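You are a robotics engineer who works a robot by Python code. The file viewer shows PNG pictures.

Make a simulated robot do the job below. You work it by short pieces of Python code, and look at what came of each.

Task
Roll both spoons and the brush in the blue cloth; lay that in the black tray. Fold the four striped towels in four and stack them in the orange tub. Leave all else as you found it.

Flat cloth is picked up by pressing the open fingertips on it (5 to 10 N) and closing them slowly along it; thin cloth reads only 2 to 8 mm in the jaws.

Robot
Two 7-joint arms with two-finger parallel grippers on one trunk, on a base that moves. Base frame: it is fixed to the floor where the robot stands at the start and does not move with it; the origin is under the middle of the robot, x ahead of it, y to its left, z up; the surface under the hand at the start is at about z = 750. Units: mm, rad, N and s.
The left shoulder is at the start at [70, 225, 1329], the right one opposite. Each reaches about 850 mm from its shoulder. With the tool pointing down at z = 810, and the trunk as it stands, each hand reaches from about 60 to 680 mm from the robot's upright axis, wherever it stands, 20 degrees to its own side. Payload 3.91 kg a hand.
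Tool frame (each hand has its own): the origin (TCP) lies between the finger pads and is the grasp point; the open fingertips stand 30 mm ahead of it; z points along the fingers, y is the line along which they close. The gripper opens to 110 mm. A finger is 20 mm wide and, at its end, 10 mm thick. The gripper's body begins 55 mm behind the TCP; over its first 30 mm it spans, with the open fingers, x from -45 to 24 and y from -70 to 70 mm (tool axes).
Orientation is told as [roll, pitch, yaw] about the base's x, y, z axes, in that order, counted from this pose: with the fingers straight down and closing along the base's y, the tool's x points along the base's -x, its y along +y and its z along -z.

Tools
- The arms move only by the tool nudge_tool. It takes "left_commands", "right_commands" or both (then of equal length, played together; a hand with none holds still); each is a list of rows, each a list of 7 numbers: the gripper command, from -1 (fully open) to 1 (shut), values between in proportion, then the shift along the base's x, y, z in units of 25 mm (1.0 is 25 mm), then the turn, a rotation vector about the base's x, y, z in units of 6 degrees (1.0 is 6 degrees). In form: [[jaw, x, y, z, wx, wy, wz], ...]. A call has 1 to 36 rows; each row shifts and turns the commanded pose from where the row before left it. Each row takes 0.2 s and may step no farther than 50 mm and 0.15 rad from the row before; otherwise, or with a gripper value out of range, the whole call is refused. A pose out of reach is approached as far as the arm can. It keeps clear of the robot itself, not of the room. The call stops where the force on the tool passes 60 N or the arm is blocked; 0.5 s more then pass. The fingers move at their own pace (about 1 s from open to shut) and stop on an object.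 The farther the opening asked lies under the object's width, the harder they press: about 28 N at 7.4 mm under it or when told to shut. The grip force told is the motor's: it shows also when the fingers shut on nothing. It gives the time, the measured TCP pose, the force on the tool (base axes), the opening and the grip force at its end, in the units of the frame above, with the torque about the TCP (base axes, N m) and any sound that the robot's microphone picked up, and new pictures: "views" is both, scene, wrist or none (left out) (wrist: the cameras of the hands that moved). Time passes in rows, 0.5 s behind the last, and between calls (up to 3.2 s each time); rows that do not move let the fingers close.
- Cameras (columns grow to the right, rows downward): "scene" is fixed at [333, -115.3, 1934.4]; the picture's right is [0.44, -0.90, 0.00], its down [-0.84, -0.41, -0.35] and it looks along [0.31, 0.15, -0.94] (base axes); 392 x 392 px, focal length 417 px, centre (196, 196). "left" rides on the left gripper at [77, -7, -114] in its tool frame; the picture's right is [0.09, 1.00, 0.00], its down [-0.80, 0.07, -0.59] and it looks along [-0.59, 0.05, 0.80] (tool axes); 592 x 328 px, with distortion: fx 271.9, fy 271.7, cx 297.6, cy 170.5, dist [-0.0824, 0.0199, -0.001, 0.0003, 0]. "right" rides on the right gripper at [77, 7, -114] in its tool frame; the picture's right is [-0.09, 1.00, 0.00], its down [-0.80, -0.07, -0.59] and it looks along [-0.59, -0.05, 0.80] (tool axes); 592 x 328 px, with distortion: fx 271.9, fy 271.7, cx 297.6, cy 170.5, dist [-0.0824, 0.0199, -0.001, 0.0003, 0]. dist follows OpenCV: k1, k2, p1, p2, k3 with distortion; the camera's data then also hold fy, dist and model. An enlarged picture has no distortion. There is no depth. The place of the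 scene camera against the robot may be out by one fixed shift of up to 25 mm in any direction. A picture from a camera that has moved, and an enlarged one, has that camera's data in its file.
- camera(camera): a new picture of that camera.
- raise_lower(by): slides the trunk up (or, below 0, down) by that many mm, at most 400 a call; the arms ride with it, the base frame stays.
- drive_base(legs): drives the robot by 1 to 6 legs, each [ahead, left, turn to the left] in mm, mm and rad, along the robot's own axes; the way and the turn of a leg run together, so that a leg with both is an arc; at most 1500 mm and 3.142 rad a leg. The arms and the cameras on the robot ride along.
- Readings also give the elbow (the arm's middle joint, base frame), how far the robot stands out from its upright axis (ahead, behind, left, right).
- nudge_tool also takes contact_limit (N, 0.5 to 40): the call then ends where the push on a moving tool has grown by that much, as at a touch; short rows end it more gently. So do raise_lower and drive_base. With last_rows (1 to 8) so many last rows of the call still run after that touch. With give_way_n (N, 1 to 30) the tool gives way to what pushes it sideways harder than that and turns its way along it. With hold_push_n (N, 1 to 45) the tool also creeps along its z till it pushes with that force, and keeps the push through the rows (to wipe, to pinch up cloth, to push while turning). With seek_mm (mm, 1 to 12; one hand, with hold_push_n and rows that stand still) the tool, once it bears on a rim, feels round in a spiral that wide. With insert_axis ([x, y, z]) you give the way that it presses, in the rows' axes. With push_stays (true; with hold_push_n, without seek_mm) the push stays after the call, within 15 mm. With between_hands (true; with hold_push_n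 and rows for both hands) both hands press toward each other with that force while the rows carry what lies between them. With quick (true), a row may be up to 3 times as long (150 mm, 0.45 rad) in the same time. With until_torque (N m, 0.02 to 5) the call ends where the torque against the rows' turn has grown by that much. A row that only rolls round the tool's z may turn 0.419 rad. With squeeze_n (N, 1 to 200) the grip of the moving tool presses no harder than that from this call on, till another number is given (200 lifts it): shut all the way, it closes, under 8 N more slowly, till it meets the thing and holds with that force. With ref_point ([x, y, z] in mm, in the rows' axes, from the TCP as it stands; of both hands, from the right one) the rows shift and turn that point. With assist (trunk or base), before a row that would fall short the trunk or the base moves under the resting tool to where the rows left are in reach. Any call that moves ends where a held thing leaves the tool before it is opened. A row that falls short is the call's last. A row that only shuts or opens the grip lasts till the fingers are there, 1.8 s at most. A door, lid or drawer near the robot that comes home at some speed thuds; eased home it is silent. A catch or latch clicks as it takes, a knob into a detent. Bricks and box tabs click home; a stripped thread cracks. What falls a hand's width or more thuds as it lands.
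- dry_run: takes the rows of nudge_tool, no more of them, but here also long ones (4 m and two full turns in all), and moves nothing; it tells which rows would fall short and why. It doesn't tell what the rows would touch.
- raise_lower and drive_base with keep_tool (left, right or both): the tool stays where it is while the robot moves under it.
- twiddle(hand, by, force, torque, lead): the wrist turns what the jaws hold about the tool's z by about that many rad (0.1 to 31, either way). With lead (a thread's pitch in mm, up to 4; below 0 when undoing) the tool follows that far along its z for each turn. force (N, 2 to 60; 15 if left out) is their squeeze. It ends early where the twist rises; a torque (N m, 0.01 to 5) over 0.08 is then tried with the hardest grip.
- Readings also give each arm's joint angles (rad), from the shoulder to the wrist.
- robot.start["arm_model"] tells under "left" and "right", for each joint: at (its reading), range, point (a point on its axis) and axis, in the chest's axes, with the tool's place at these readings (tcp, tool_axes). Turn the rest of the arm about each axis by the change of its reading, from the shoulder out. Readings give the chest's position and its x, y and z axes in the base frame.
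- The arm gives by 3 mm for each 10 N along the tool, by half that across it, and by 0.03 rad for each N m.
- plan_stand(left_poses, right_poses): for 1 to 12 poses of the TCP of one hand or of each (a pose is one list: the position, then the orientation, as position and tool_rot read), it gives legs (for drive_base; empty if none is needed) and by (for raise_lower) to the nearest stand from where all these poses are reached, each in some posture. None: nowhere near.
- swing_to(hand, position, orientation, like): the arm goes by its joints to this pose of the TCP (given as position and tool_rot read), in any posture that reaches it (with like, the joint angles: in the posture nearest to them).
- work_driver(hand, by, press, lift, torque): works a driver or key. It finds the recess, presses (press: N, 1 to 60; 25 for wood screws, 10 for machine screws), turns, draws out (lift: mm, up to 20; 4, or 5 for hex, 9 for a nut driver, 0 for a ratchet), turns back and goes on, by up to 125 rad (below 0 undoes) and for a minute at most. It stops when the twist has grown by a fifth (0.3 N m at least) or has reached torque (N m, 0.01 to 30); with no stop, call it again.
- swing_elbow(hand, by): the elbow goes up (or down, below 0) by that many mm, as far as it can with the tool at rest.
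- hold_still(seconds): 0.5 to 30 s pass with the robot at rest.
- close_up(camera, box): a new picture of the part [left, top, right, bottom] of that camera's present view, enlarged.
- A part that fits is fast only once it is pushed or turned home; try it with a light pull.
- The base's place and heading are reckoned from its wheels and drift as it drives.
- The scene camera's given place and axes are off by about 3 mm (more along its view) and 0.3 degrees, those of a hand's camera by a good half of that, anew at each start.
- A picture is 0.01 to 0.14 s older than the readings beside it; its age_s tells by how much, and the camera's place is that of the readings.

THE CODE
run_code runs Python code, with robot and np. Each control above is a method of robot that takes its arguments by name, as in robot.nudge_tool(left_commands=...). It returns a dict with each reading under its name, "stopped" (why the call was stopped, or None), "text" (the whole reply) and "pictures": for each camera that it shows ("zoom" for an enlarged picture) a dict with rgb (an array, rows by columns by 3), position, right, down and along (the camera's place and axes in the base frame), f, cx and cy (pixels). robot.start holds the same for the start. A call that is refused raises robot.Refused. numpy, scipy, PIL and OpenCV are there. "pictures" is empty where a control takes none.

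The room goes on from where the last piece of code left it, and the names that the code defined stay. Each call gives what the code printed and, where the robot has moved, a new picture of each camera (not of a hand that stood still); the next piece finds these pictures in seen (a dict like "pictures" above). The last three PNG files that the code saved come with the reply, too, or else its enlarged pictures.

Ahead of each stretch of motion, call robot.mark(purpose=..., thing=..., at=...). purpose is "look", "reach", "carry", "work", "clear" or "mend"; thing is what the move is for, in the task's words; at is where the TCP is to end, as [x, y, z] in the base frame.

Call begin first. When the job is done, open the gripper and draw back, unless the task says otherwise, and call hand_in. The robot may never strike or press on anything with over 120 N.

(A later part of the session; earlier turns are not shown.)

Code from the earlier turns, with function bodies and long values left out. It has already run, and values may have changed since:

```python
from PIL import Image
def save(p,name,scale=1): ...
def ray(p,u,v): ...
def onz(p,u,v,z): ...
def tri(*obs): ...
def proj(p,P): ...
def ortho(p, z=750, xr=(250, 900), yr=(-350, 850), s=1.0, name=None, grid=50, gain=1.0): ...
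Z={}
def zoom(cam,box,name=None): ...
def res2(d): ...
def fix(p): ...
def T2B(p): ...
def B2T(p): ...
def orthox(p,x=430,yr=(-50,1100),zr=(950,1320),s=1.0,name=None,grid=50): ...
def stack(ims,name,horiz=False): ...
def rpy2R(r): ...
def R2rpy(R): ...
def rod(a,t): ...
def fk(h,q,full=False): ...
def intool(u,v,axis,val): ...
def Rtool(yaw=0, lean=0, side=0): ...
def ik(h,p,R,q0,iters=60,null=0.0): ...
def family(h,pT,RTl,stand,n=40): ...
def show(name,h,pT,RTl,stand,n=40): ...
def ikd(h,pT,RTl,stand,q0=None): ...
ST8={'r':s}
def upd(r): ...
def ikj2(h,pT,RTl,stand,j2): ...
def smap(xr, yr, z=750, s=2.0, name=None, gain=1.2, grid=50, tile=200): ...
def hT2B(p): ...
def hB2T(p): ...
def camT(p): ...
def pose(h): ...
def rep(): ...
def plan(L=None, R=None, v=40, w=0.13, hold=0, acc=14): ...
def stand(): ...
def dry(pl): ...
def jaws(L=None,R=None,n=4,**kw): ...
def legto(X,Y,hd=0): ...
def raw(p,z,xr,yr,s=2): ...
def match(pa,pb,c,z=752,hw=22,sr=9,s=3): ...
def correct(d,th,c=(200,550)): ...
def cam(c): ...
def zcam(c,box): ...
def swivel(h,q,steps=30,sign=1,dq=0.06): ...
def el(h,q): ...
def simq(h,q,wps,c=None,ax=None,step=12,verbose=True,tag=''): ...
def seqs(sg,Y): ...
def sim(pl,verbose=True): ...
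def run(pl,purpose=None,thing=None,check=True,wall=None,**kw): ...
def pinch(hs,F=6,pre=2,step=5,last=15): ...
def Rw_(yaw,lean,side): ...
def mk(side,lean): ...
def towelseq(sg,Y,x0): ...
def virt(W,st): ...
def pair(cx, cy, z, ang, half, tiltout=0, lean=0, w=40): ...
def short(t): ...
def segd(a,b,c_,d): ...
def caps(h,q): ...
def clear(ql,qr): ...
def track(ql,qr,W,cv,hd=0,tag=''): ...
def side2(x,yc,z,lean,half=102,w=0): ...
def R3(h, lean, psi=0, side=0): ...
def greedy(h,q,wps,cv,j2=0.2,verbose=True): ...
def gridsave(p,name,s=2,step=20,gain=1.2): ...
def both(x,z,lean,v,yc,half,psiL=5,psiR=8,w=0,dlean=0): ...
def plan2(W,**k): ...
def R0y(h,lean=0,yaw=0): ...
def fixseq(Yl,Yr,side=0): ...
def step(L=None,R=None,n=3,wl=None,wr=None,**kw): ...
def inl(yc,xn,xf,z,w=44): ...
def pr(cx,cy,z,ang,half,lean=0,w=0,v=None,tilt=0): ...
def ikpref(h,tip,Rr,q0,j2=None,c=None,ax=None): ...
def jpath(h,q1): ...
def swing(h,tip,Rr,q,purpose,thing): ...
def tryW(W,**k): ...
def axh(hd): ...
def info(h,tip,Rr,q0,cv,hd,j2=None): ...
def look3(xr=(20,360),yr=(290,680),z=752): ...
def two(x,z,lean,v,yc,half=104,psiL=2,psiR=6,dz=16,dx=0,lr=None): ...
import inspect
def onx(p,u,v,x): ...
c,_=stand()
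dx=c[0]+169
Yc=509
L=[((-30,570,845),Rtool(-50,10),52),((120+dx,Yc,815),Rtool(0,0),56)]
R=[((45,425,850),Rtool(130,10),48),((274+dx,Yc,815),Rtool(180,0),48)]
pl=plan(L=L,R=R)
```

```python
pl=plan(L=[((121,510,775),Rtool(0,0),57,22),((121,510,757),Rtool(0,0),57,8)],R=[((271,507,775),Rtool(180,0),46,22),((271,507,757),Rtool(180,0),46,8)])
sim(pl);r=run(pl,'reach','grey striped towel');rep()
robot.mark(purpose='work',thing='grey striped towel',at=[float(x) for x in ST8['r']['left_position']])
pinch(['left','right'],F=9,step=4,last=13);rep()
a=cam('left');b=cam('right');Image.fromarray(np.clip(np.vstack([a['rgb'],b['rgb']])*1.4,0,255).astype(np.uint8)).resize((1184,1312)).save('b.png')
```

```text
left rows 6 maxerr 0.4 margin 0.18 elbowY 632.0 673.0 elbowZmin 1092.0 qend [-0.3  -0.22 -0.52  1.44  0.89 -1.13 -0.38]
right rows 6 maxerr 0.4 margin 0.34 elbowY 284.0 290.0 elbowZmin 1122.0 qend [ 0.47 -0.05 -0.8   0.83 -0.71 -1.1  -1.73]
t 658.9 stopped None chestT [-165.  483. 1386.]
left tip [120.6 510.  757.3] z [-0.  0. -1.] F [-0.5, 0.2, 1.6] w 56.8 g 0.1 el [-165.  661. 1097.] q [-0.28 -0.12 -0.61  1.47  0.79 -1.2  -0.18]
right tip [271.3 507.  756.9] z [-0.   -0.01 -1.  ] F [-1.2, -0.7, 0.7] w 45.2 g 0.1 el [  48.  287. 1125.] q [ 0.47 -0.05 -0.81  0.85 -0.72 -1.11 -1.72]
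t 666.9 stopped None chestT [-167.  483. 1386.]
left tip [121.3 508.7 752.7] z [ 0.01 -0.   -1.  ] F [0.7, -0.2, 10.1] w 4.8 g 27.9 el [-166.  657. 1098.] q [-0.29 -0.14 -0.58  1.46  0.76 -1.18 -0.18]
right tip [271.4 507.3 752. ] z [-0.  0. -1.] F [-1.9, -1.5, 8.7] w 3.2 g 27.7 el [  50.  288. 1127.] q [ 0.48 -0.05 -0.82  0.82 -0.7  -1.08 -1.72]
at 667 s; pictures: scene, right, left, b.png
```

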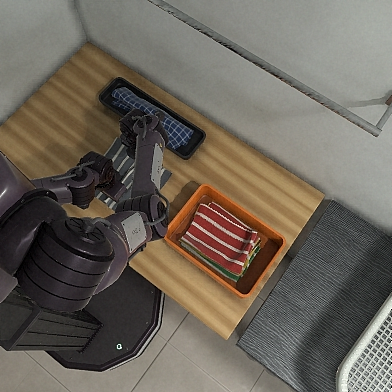

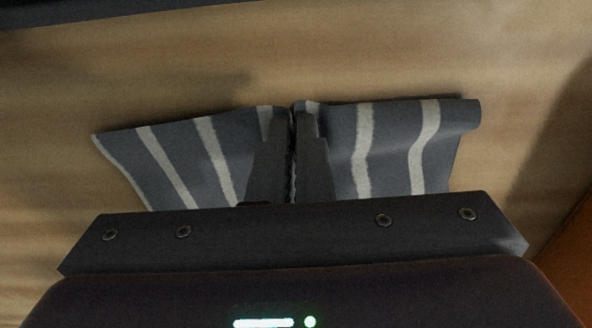

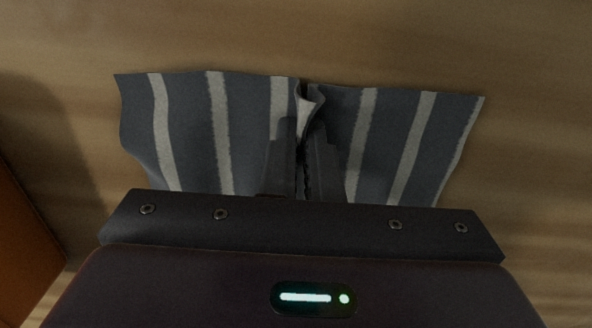

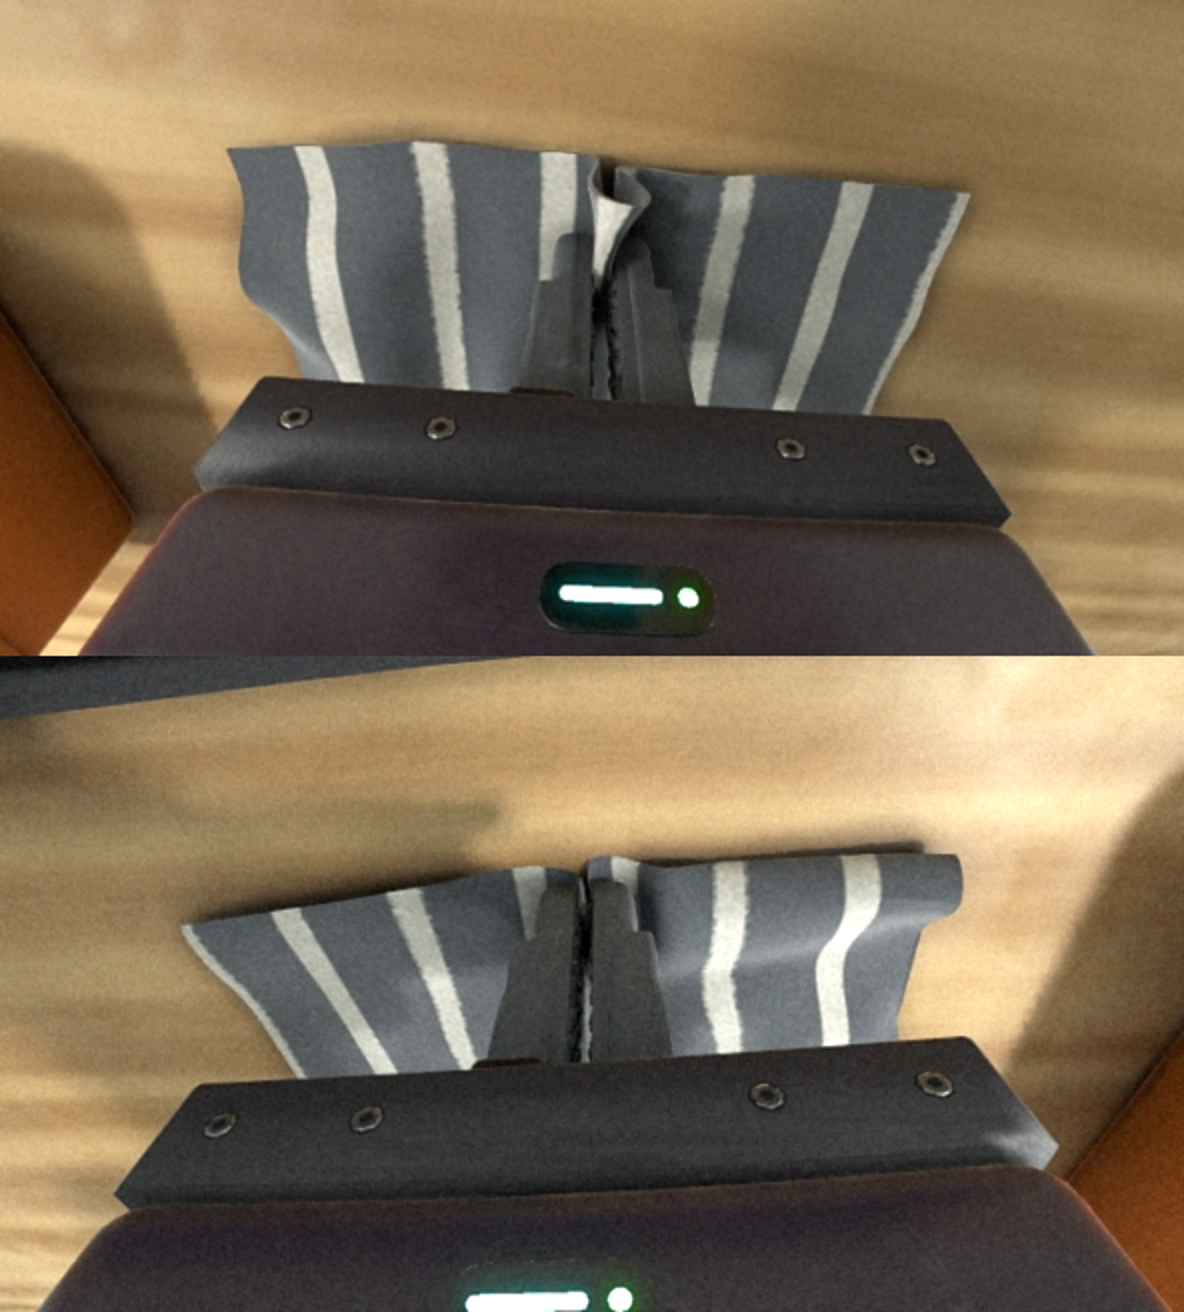

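```python
pl=plan(L=[((121,509,759),Rtool(0,0),0,1.6),((121,509,850),Rtool(0,0),0,16)],R=[((271,507,759),Rtool(180,0),0,1.6),((272,508,850),Rtool(180,0),0,16)])
sim(pl);r=run(pl,'work','grey striped towel');rep()
def hv():
    a=cam('left');b=cam('right');Image.fromarray(np.clip(np.vstack([a['rgb'],b['rgb']])*1.4,0,255).astype(np.uint8)).resize((1184,1312)).save('b.png')
hv()
```

```text
left rows 11 maxerr 0.1 margin 0.26 elbowY 655.0 733.0 elbowZmin 1087.0 qend [-0.08  0.14 -0.97  1.73  1.13 -1.59 -0.15]
right rows 11 maxerr 0.2 margin 0.31 elbowY 283.0 297.0 elbowZmin 1116.0 qend [ 0.37 -0.1  -0.52  1.14 -1.05 -1.45 -1.57]
t 669.7 stopped None chestT [-165.  483. 1386.]
left tip [120.3 510.1 847.2] z [ 0.  0. -1.] F [-1.0, -0.6, 0.0] w 4.8 g 27.9 el [-114.  737. 1087.] q [-0.09  0.15 -0.98  1.75  1.12 -1.58 -0.14]
right tip [271.6 507.2 847.2] z [ 0. -0. -1.] F [-1.9, -0.5, 1.2] w 3.2 g 27.8 el [  23.  294. 1114.] q [ 0.36 -0.09 -0.53  1.16 -1.07 -1.45 -1.55]
at 670 s; pictures: scene, right, left, b.png
```

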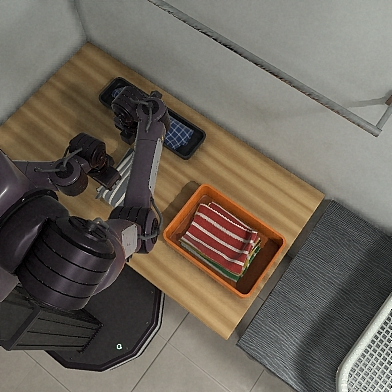

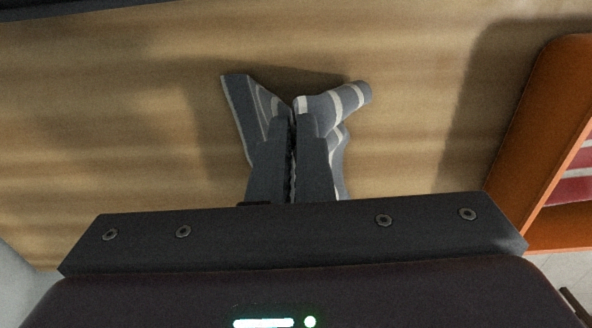

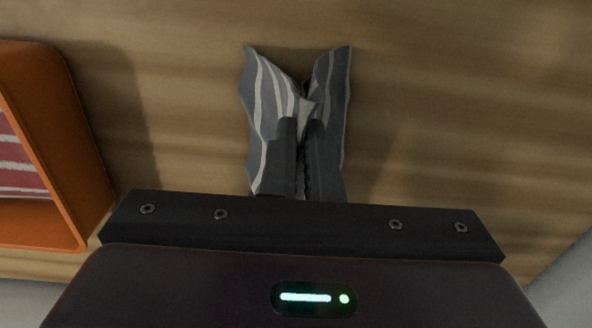

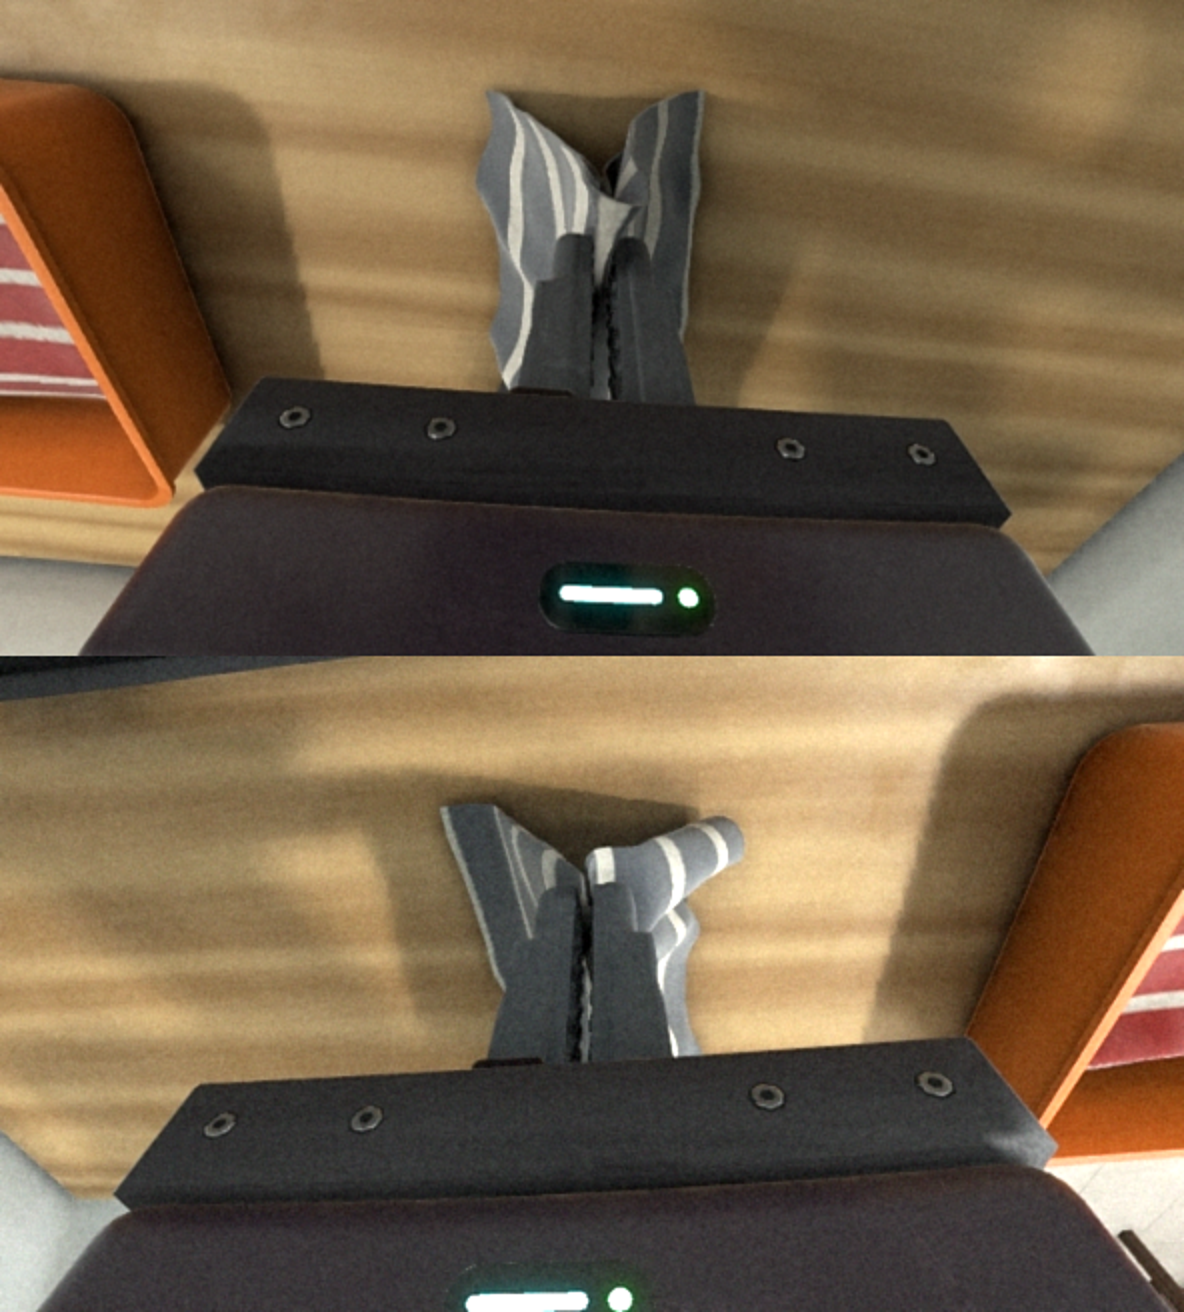

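```python
hf=76.5
W=[pr(197,508,877,86,hf,1,0,25,4),pr(211,503,932,68,hf,7,0,35,10),pr(238,497,968,45,hf,15,0,30,12)]
pl=tryW(W,w=0.11)
```

```text
left rows 13 maxerr 0.4 margin 0.27 elbowY 734.0 849.0 elbowZmin 1087.0 qend [ 0.29  0.55 -1.29  2.15  0.91 -1.69 -0.35]
right rows 13 maxerr 0.4 margin 0.0 elbowY 295.0 375.0 elbowZmin 1111.0 qend [ 0.04 -0.4   0.03  1.76 -0.36 -1.77 -2.  ]
   every row is in reach
at 670 s; pictures: scene
```

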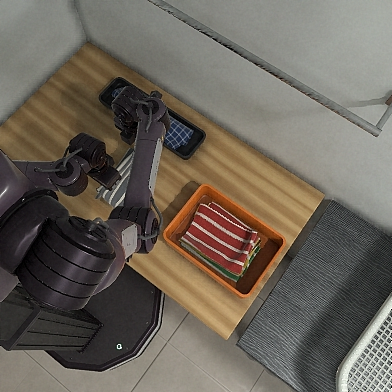

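```python
W=[pr(197,506,877,86,hf,1,0,25,4),pr(215,492,932,68,hf,7,0,35,10),pr(244,478,968,45,hf,15,0,30,12)]
pl=tryW(W,w=0.11)
```

```text
left rows 13 maxerr 0.4 margin 0.25 elbowY 734.0 833.0 elbowZmin 1087.0 qend [ 0.33  0.49 -1.31  2.1   0.89 -1.71 -0.32]
right rows 13 maxerr 0.3 margin 0.0 elbowY 295.0 374.0 elbowZmin 1111.0 qend [ 0.07 -0.4   0.08  1.76 -0.34 -1.79 -2.06]
   every row is in reach
at 670 s; pictures: scene
```

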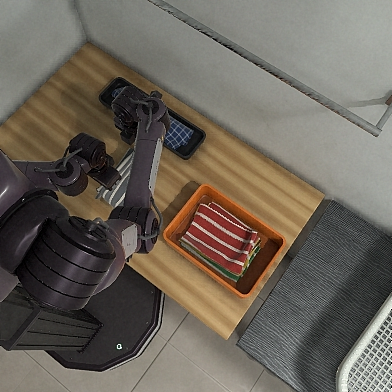

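```python
r=run(pl,'carry','grey striped towel');rep();hv()
p=zcam('scene',[70,90,220,240]);Image.fromarray(p['rgb']).resize((1000,1000),Image.LANCZOS).save('a.png')
```

```text
t 675.7 stopped None chestT [-164.  483. 1387.]
left tip [190.9 531.8 969.1] z [ 0.32  0.04 -0.95] F [1.7, -2.3, -2.1] w 4.8 g 27.6 el [ -76.  819. 1108.] q [ 0.04  0.43 -0.89  2.15 -0.02 -1.67  0.22]
right tip [297.  424.8 968.3] z [ 0.04  0.33 -0.94] F [-2.0, 0.5, 0.7] w 3.2 g 28.1 el [ 133.   89. 1297.] q [ 1.2   0.66 -1.53  1.69 -1.1  -0.15  0.15]
at 676 s; pictures: scene, right, left, b.png, a.png
```

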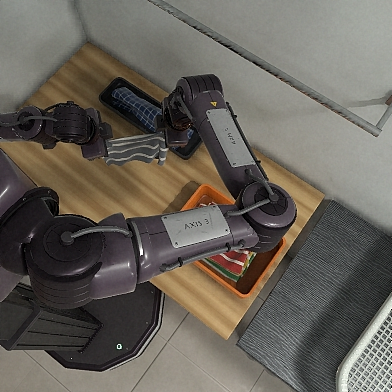

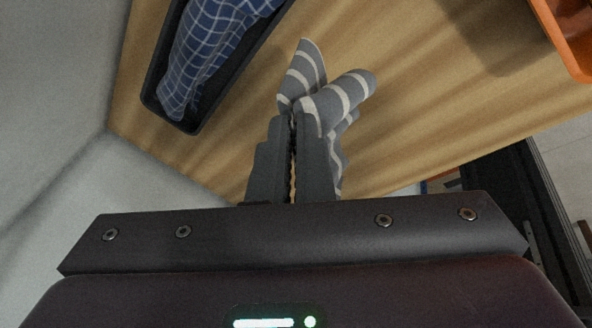

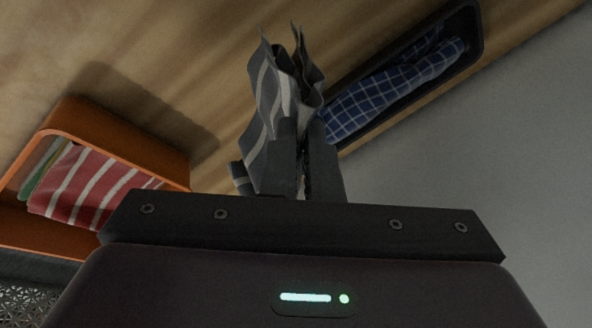

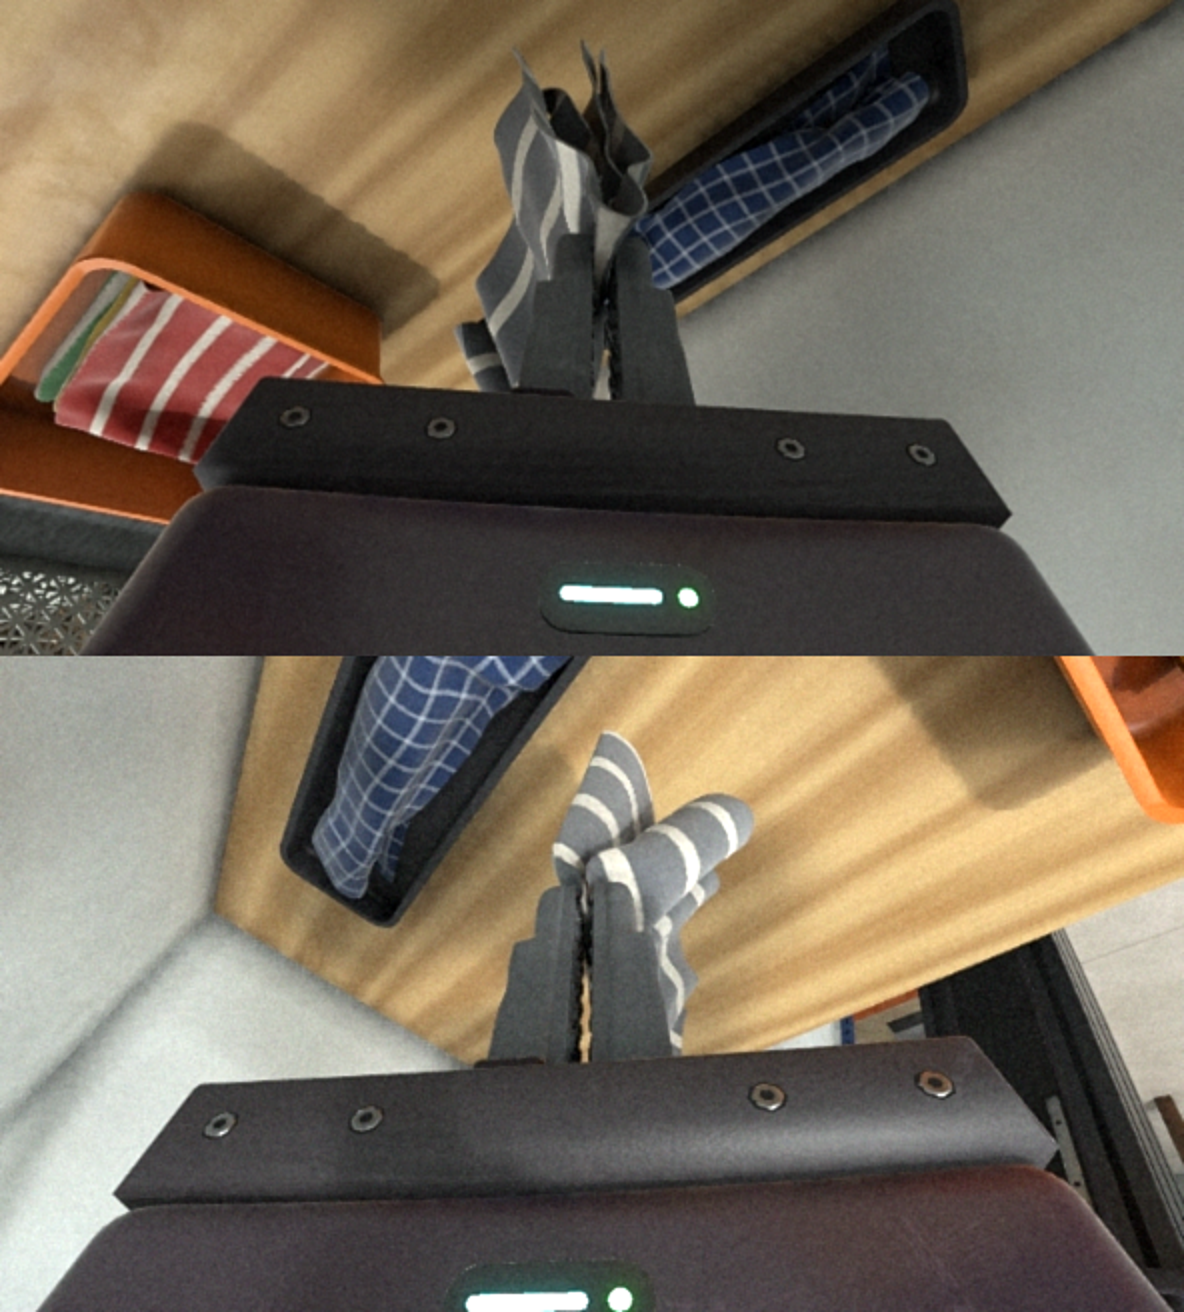

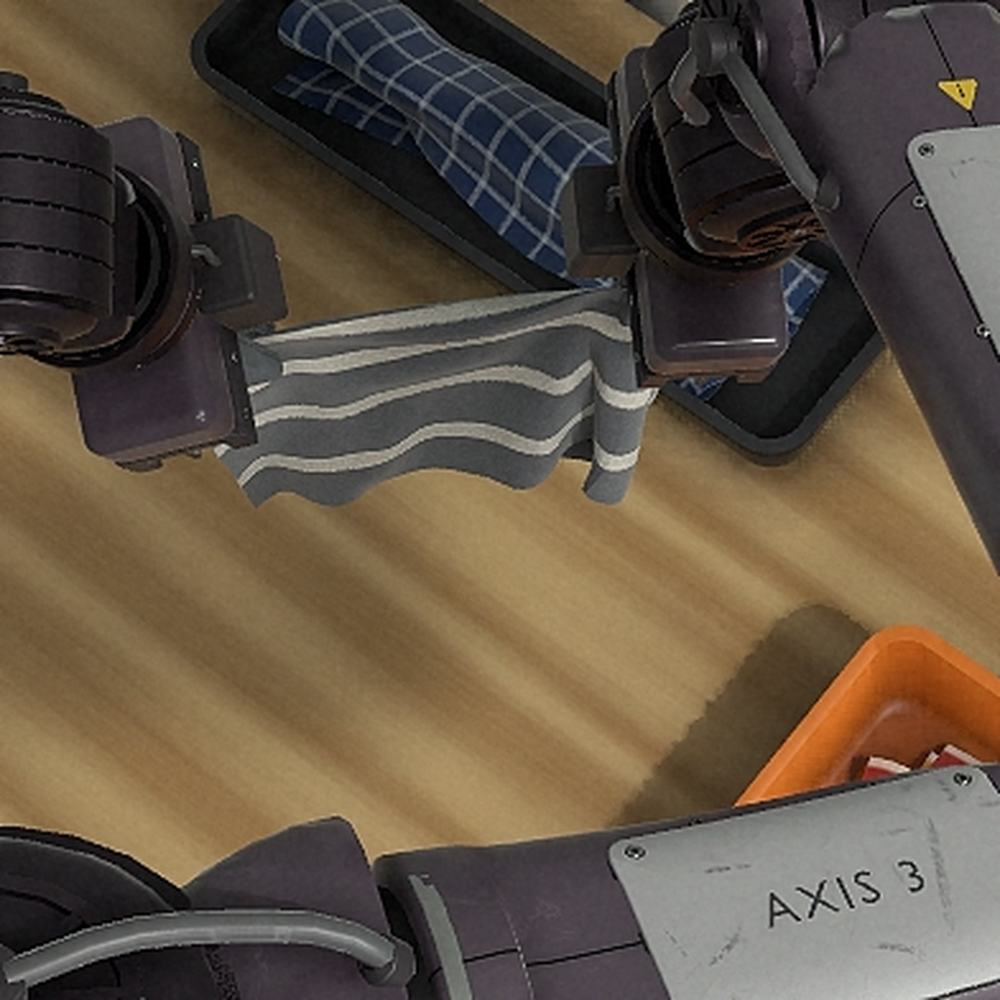

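```python
a=zcam('left',[215,10,375,98]);Image.fromarray(np.clip(a['rgb']*2.3,0,255).astype(np.uint8)).resize((1480,820),Image.LANCZOS).save('b.png')
b=zcam('right',[250,25,410,113]);Image.fromarray(np.clip(b['rgb']*1.2,0,255).astype(np.uint8)).resize((1184,656),Image.LANCZOS).save('c.png')
p=zcam('scene',[100,115,175,190]);Image.fromarray(p['rgb']).resize((1000,1000),Image.LANCZOS).save('a.png')
```

```text
at 676 s; pictures: b.png, c.png, a.png
```

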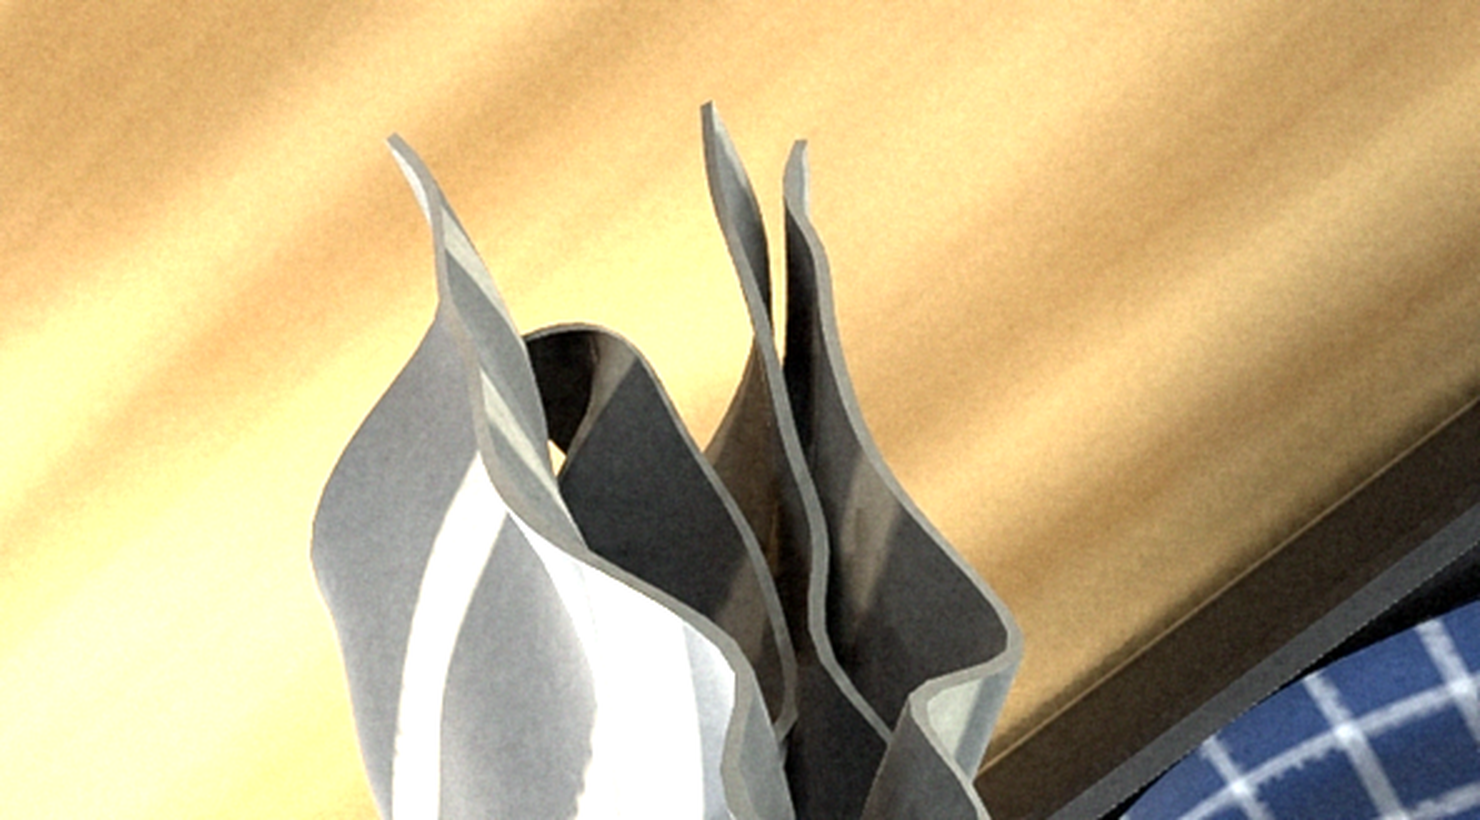

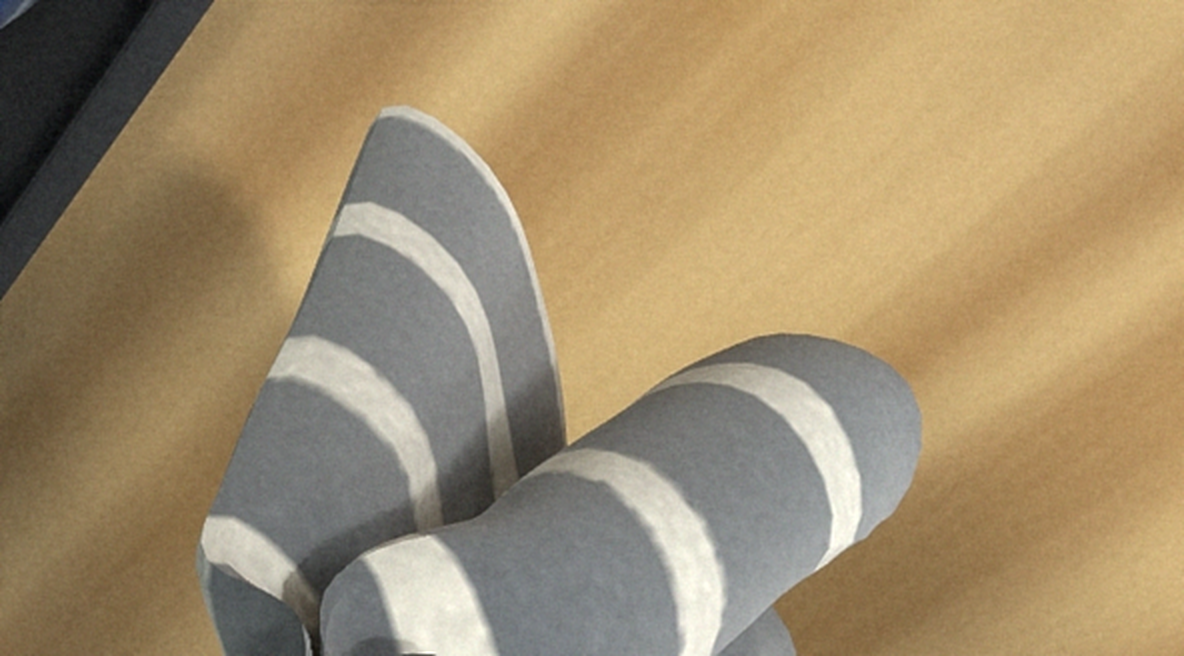

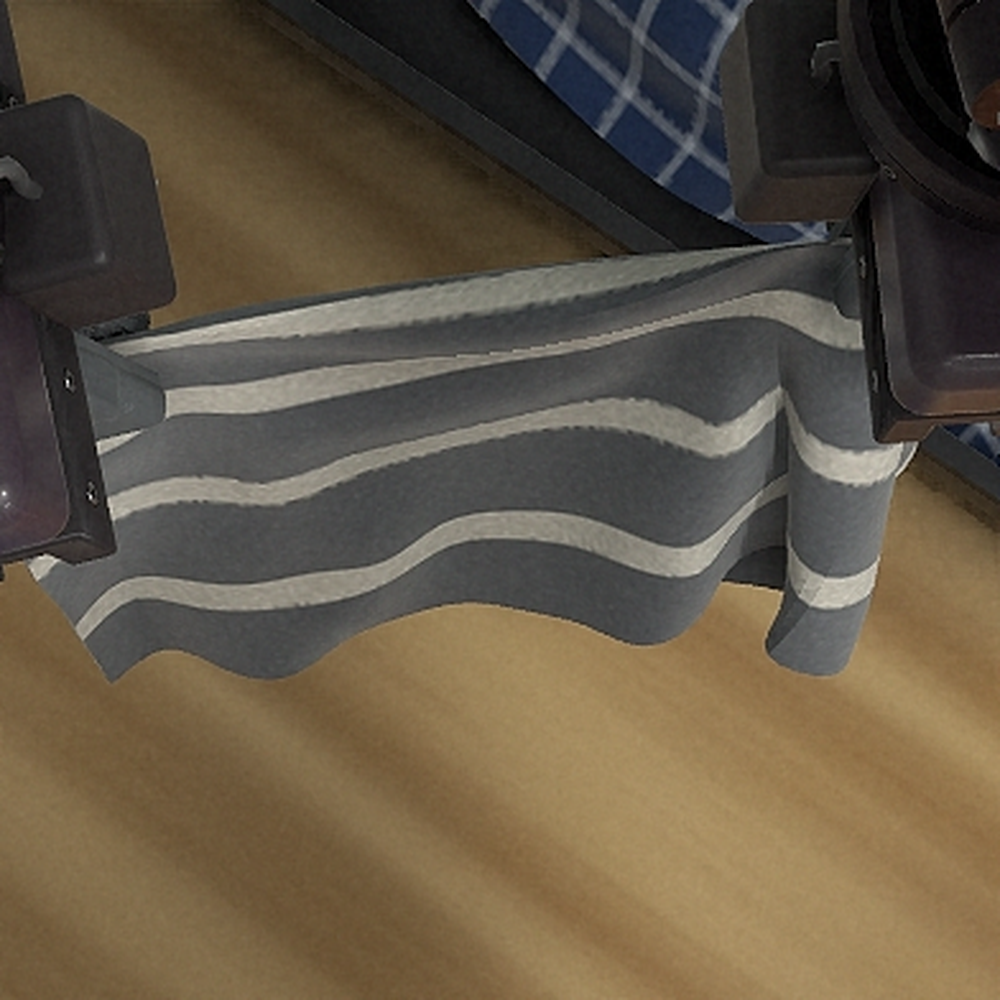

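```python
s=cam('scene');print('scene cam T',s['position'].round())
for P in[(128,-229,1297),(128,-310,1297),(128,-310,1200),(128,-310,750)]:print(P,proj(s,np.array([P],float)).round())
for z in(450,750,900):print(z,onz(s,345,370,z).round(),onz(s,391,303,z).round())
print(legto(-172,165))
Image.fromarray(Z['ref']['rgb'] if isinstance(Z['ref'],dict) else Z['ref']).resize((980,980),Image.LANCZOS).save('a.png')
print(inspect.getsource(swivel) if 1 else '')
```

```text
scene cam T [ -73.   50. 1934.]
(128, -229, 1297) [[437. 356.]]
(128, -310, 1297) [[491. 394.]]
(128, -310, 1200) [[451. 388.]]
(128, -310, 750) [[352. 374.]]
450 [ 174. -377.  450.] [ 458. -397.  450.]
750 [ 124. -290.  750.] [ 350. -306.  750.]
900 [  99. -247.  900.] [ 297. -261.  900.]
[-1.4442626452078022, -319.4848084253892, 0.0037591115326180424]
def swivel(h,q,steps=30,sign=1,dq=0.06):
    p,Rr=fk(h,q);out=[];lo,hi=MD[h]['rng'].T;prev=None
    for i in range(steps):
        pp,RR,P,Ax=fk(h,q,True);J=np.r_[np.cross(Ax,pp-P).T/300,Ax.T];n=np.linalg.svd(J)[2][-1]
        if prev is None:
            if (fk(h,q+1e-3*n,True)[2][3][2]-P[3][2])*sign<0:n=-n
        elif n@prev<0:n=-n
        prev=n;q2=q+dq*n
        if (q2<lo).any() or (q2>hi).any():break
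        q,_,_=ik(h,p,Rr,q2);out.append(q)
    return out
at 676 s; pictures: a.png
```

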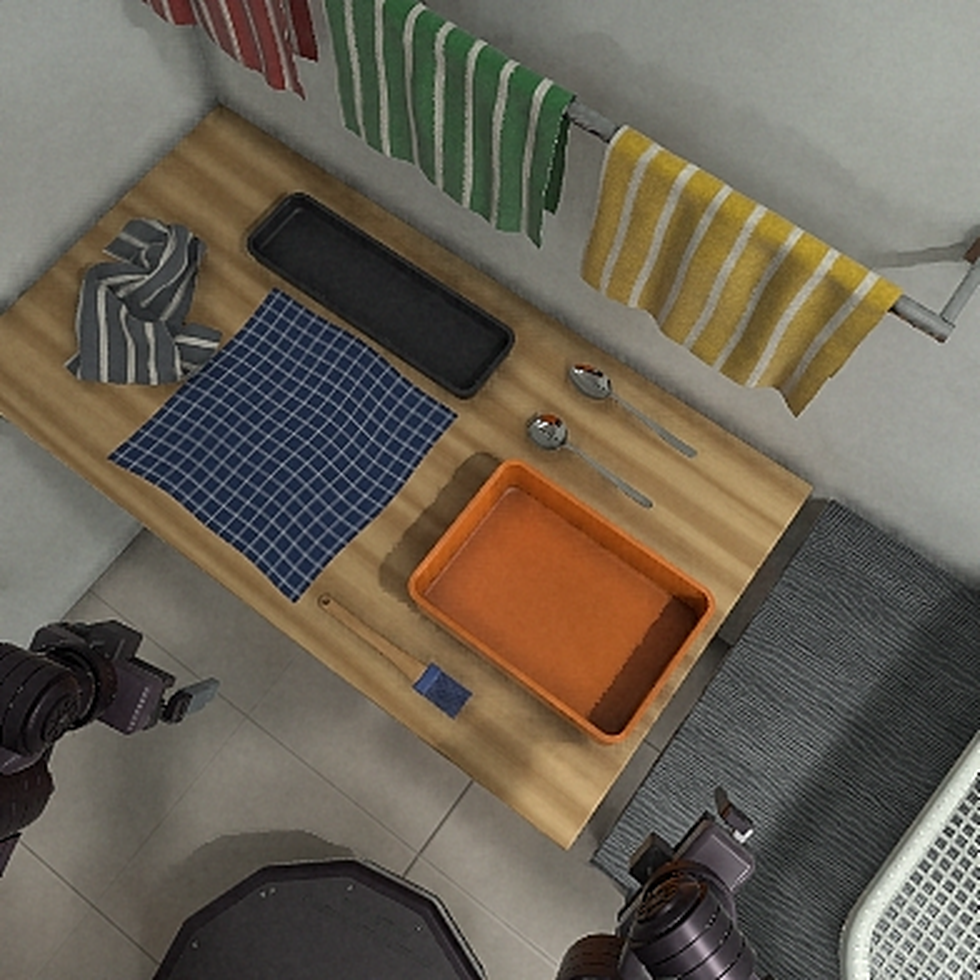

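```python
oy=483-165
W=[pr(294,170+oy,967,17,hf,18,0,35,10),pr(352,170+oy,955,0,hf,16,0,30,7),pr(350,170+oy,920,0,hf,15,0,20,5)]
pl=tryW(W,w=0.11)
a=cam('left');Image.fromarray(np.clip(a['rgb']*1.6,0,255).astype(np.uint8)).resize((1184,656)).save('b.png')
for P in[(128,-310,1297),(128,-310,1000),(128,-310,900),(128,-310,750)]:print(P,proj(a,np.array([P],float)).round())
print(ST8['r'].get('text','')[:1500])
```

```text
left rows 13 maxerr 0.3 margin 0.34 elbowY 687.0 816.0 elbowZmin 1086.0 qend [ 0.14 -0.   -0.26  1.61 -0.43 -1.46 -0.87]
right rows 13 maxerr 0.4 margin 0.33 elbowY 81.0 133.0 elbowZmin 1265.0 qend [ 1.1   0.5  -1.53  1.49 -1.09 -0.54  0.84]
   every row is in reach
(128, -310, 1297) [[-6095.  6804.]]
(128, -310, 1000) [[-198.  472.]]
(128, -310, 900) [[-106.  365.]]
(128, -310, 750) [[-45. 276.]]
time: 675.7
left_position: [685.2, 282.7, 997.5]
left_tool_rot: [0.262, -0.206, -0.986]
left_ft_force: [1.7, -2.3, -2.1]
left_torque: [-0.27, -0.17, 0.25]
left_gripper_width: 4.8
left_grip_force: 27.6
left_joint angles: [0.037, 0.431, -0.894, 2.152, -0.016, -1.672, 0.216]
left_elbow: [491.0, 617.0, 1108.0]
right_position: [774.3, 146.5, 996.6]
right_tool_rot: [-0.264, -0.213, 2.161]
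right_ft_force: [-2.0, 0.5, 0.7]
right_torque: [0.26, 0.11, -0.06]
right_gripper_width: 3.2
right_grip_force: 28.1
right_joint angles: [1.197, 0.665, -1.534, 1.686, -1.1, -0.152, 0.154]
right_elbow: [549.0, -140.0, 1297.0]
left joints allow a turn about the tool's z of: [0.0, -3.491]
right joints allow a turn about the tool's z of: [2.967, -3.665]
trunk travel left (down, up): [-881.0, 59.0]
robot x, y, heading: [331.9, 308.2, -0.206]
stands out: [530.0, 260.0, 410.0, 460.0]
chest position: [337.1, 305.5, 1386.6]
chest axes: [[0.9797, -0.2002, -0.0034], [0.2002, 0.9797, 0.0002], [0.0033, -0.0009, 1.0]]
stops so far: 1
at 676 s; pictures: scene, b.png
```

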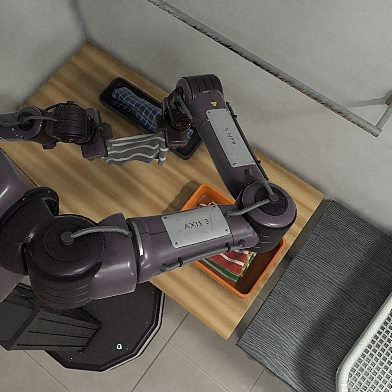

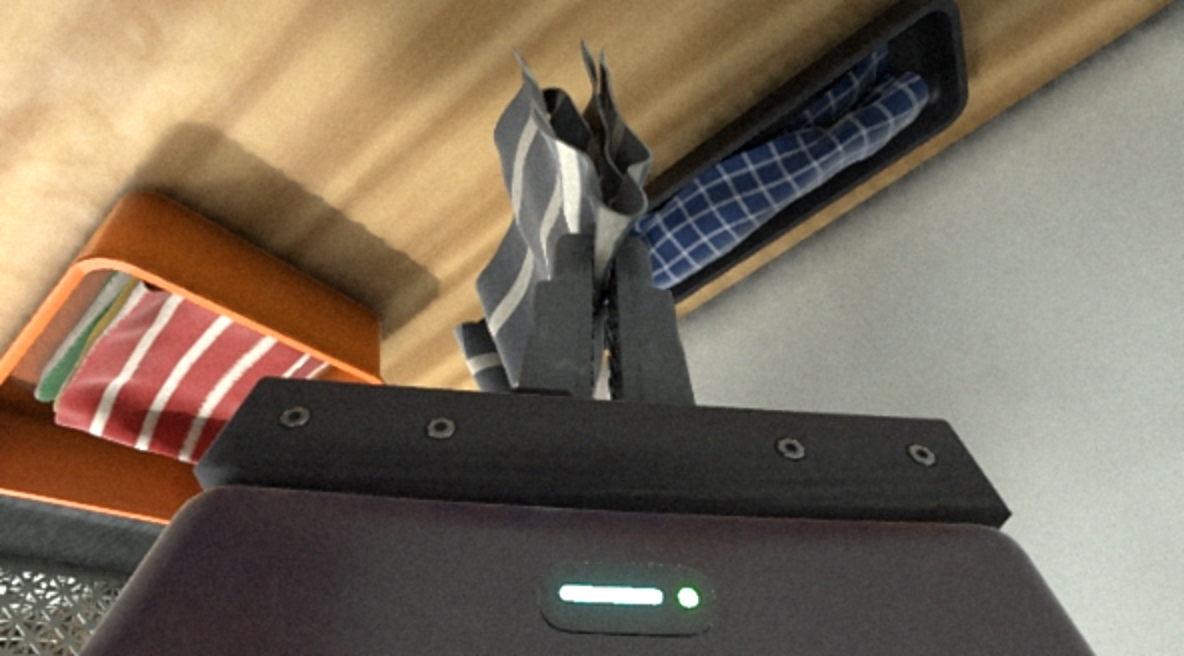

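```python
for z in(400,450,500,550,600,700):print(z,onz(s,333,200,z).round(),onz(s,237,344,z).round(),'| L',onz(a,0,284,z).round(),onz(a,66,288,z).round())
p=zcam('scene',[312,290,392,370]);Image.fromarray(p['rgb']).resize((800,800),Image.LANCZOS).save('a.png')
q=zcam('left',[0,240,140,328]);Image.fromarray(np.clip(q['rgb']*1.8,0,255).astype(np.uint8)).resize((1184,656)).save('b.png')
print([k for k in Z.keys()])
```

```text
400 [691. -46. 400.] [ 31. -50. 400.] | L [  328. -1271.   400.] [  595. -1235.   400.]
450 [666. -43. 450.] [ 27. -47. 450.] | L [  310. -1137.   450.] [  558. -1103.   450.]
500 [641. -40. 500.] [ 24. -43. 500.] | L [  292. -1003.   500.] [ 521. -972.  500.]
550 [616. -36. 550.] [ 20. -40. 550.] | L [ 275. -869.  550.] [ 484. -841.  550.]
600 [591. -33. 600.] [ 17. -37. 600.] | L [ 257. -735.  600.] [ 447. -709.  600.]
700 [542. -27. 700.] [ 10. -30. 700.] | L [ 222. -467.  700.] [ 373. -446.  700.]
['s1', 's2', 's3', 'l1', 'r1', 'l2', 'h1', 'h2', 'grey0', 'ref', 'sp0', 'br0', 'cl0', 'g1', 'red_s', 'redL', 'redR', 'zl', 'zr', 'hs', 'tb', 'ts', 'grey_s', 'gl', 'gr', 'za', 'zb', 'la']
at 676 s; pictures: a.png, b.png
```

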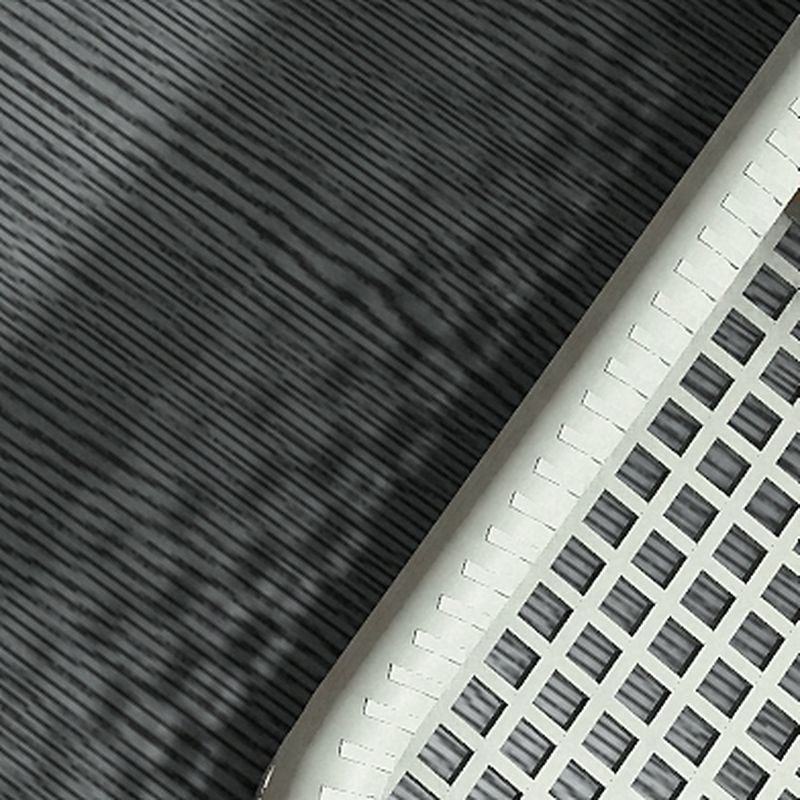

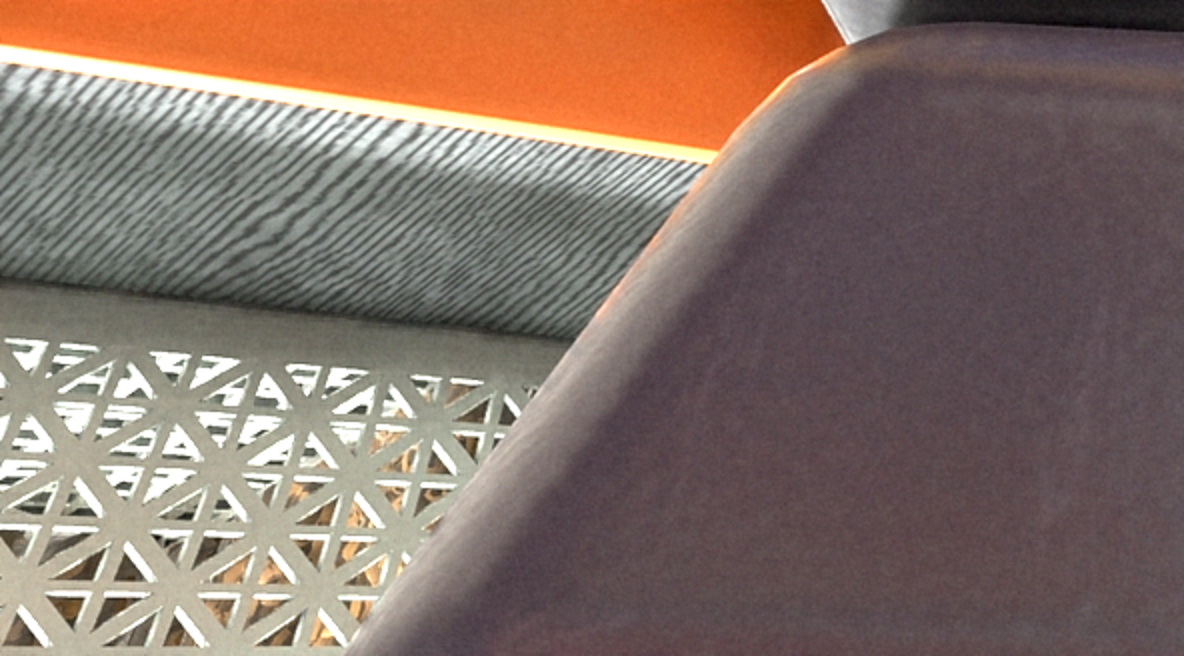

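```python
robot.mark(purpose='carry',thing='grey striped towel',at=[float(x) for x in hT2B([190,214,997])])
r=upd(robot.drive_base(legs=[legto(-172,168)]));rep()
a=cam('left');b=cam('right')
IA=ortho(a,z=825,xr=(60,420),yr=(-20,360),s=1.8,grid=20,gain=1.5);IB=ortho(b,z=825,xr=(60,420),yr=(-20,360),s=1.8,grid=20,gain=1.3)
Image.fromarray(np.hstack([np.array(IA),np.array(IB)])).save('c.png');hv()
```

```text
t 677.9 stopped None chestT [-165.  160. 1387.]
left tip [190.5 211.4 968.1] z [ 0.32  0.05 -0.95] F [1.2, -2.6, 0.3] w 4.8 g 28.0 el [ -78.  502. 1109.] q [ 0.03  0.44 -0.89  2.15 -0.01 -1.66  0.22]
right tip [296.5 103.8 968.3] z [ 0.04  0.33 -0.94] F [-3.0, 2.7, 1.8] w 3.2 g 27.7 el [ 133. -228. 1297.] q [ 1.2   0.66 -1.53  1.68 -1.1  -0.15  0.16]
at 679 s; pictures: scene, right, left, c.png, b.png
```

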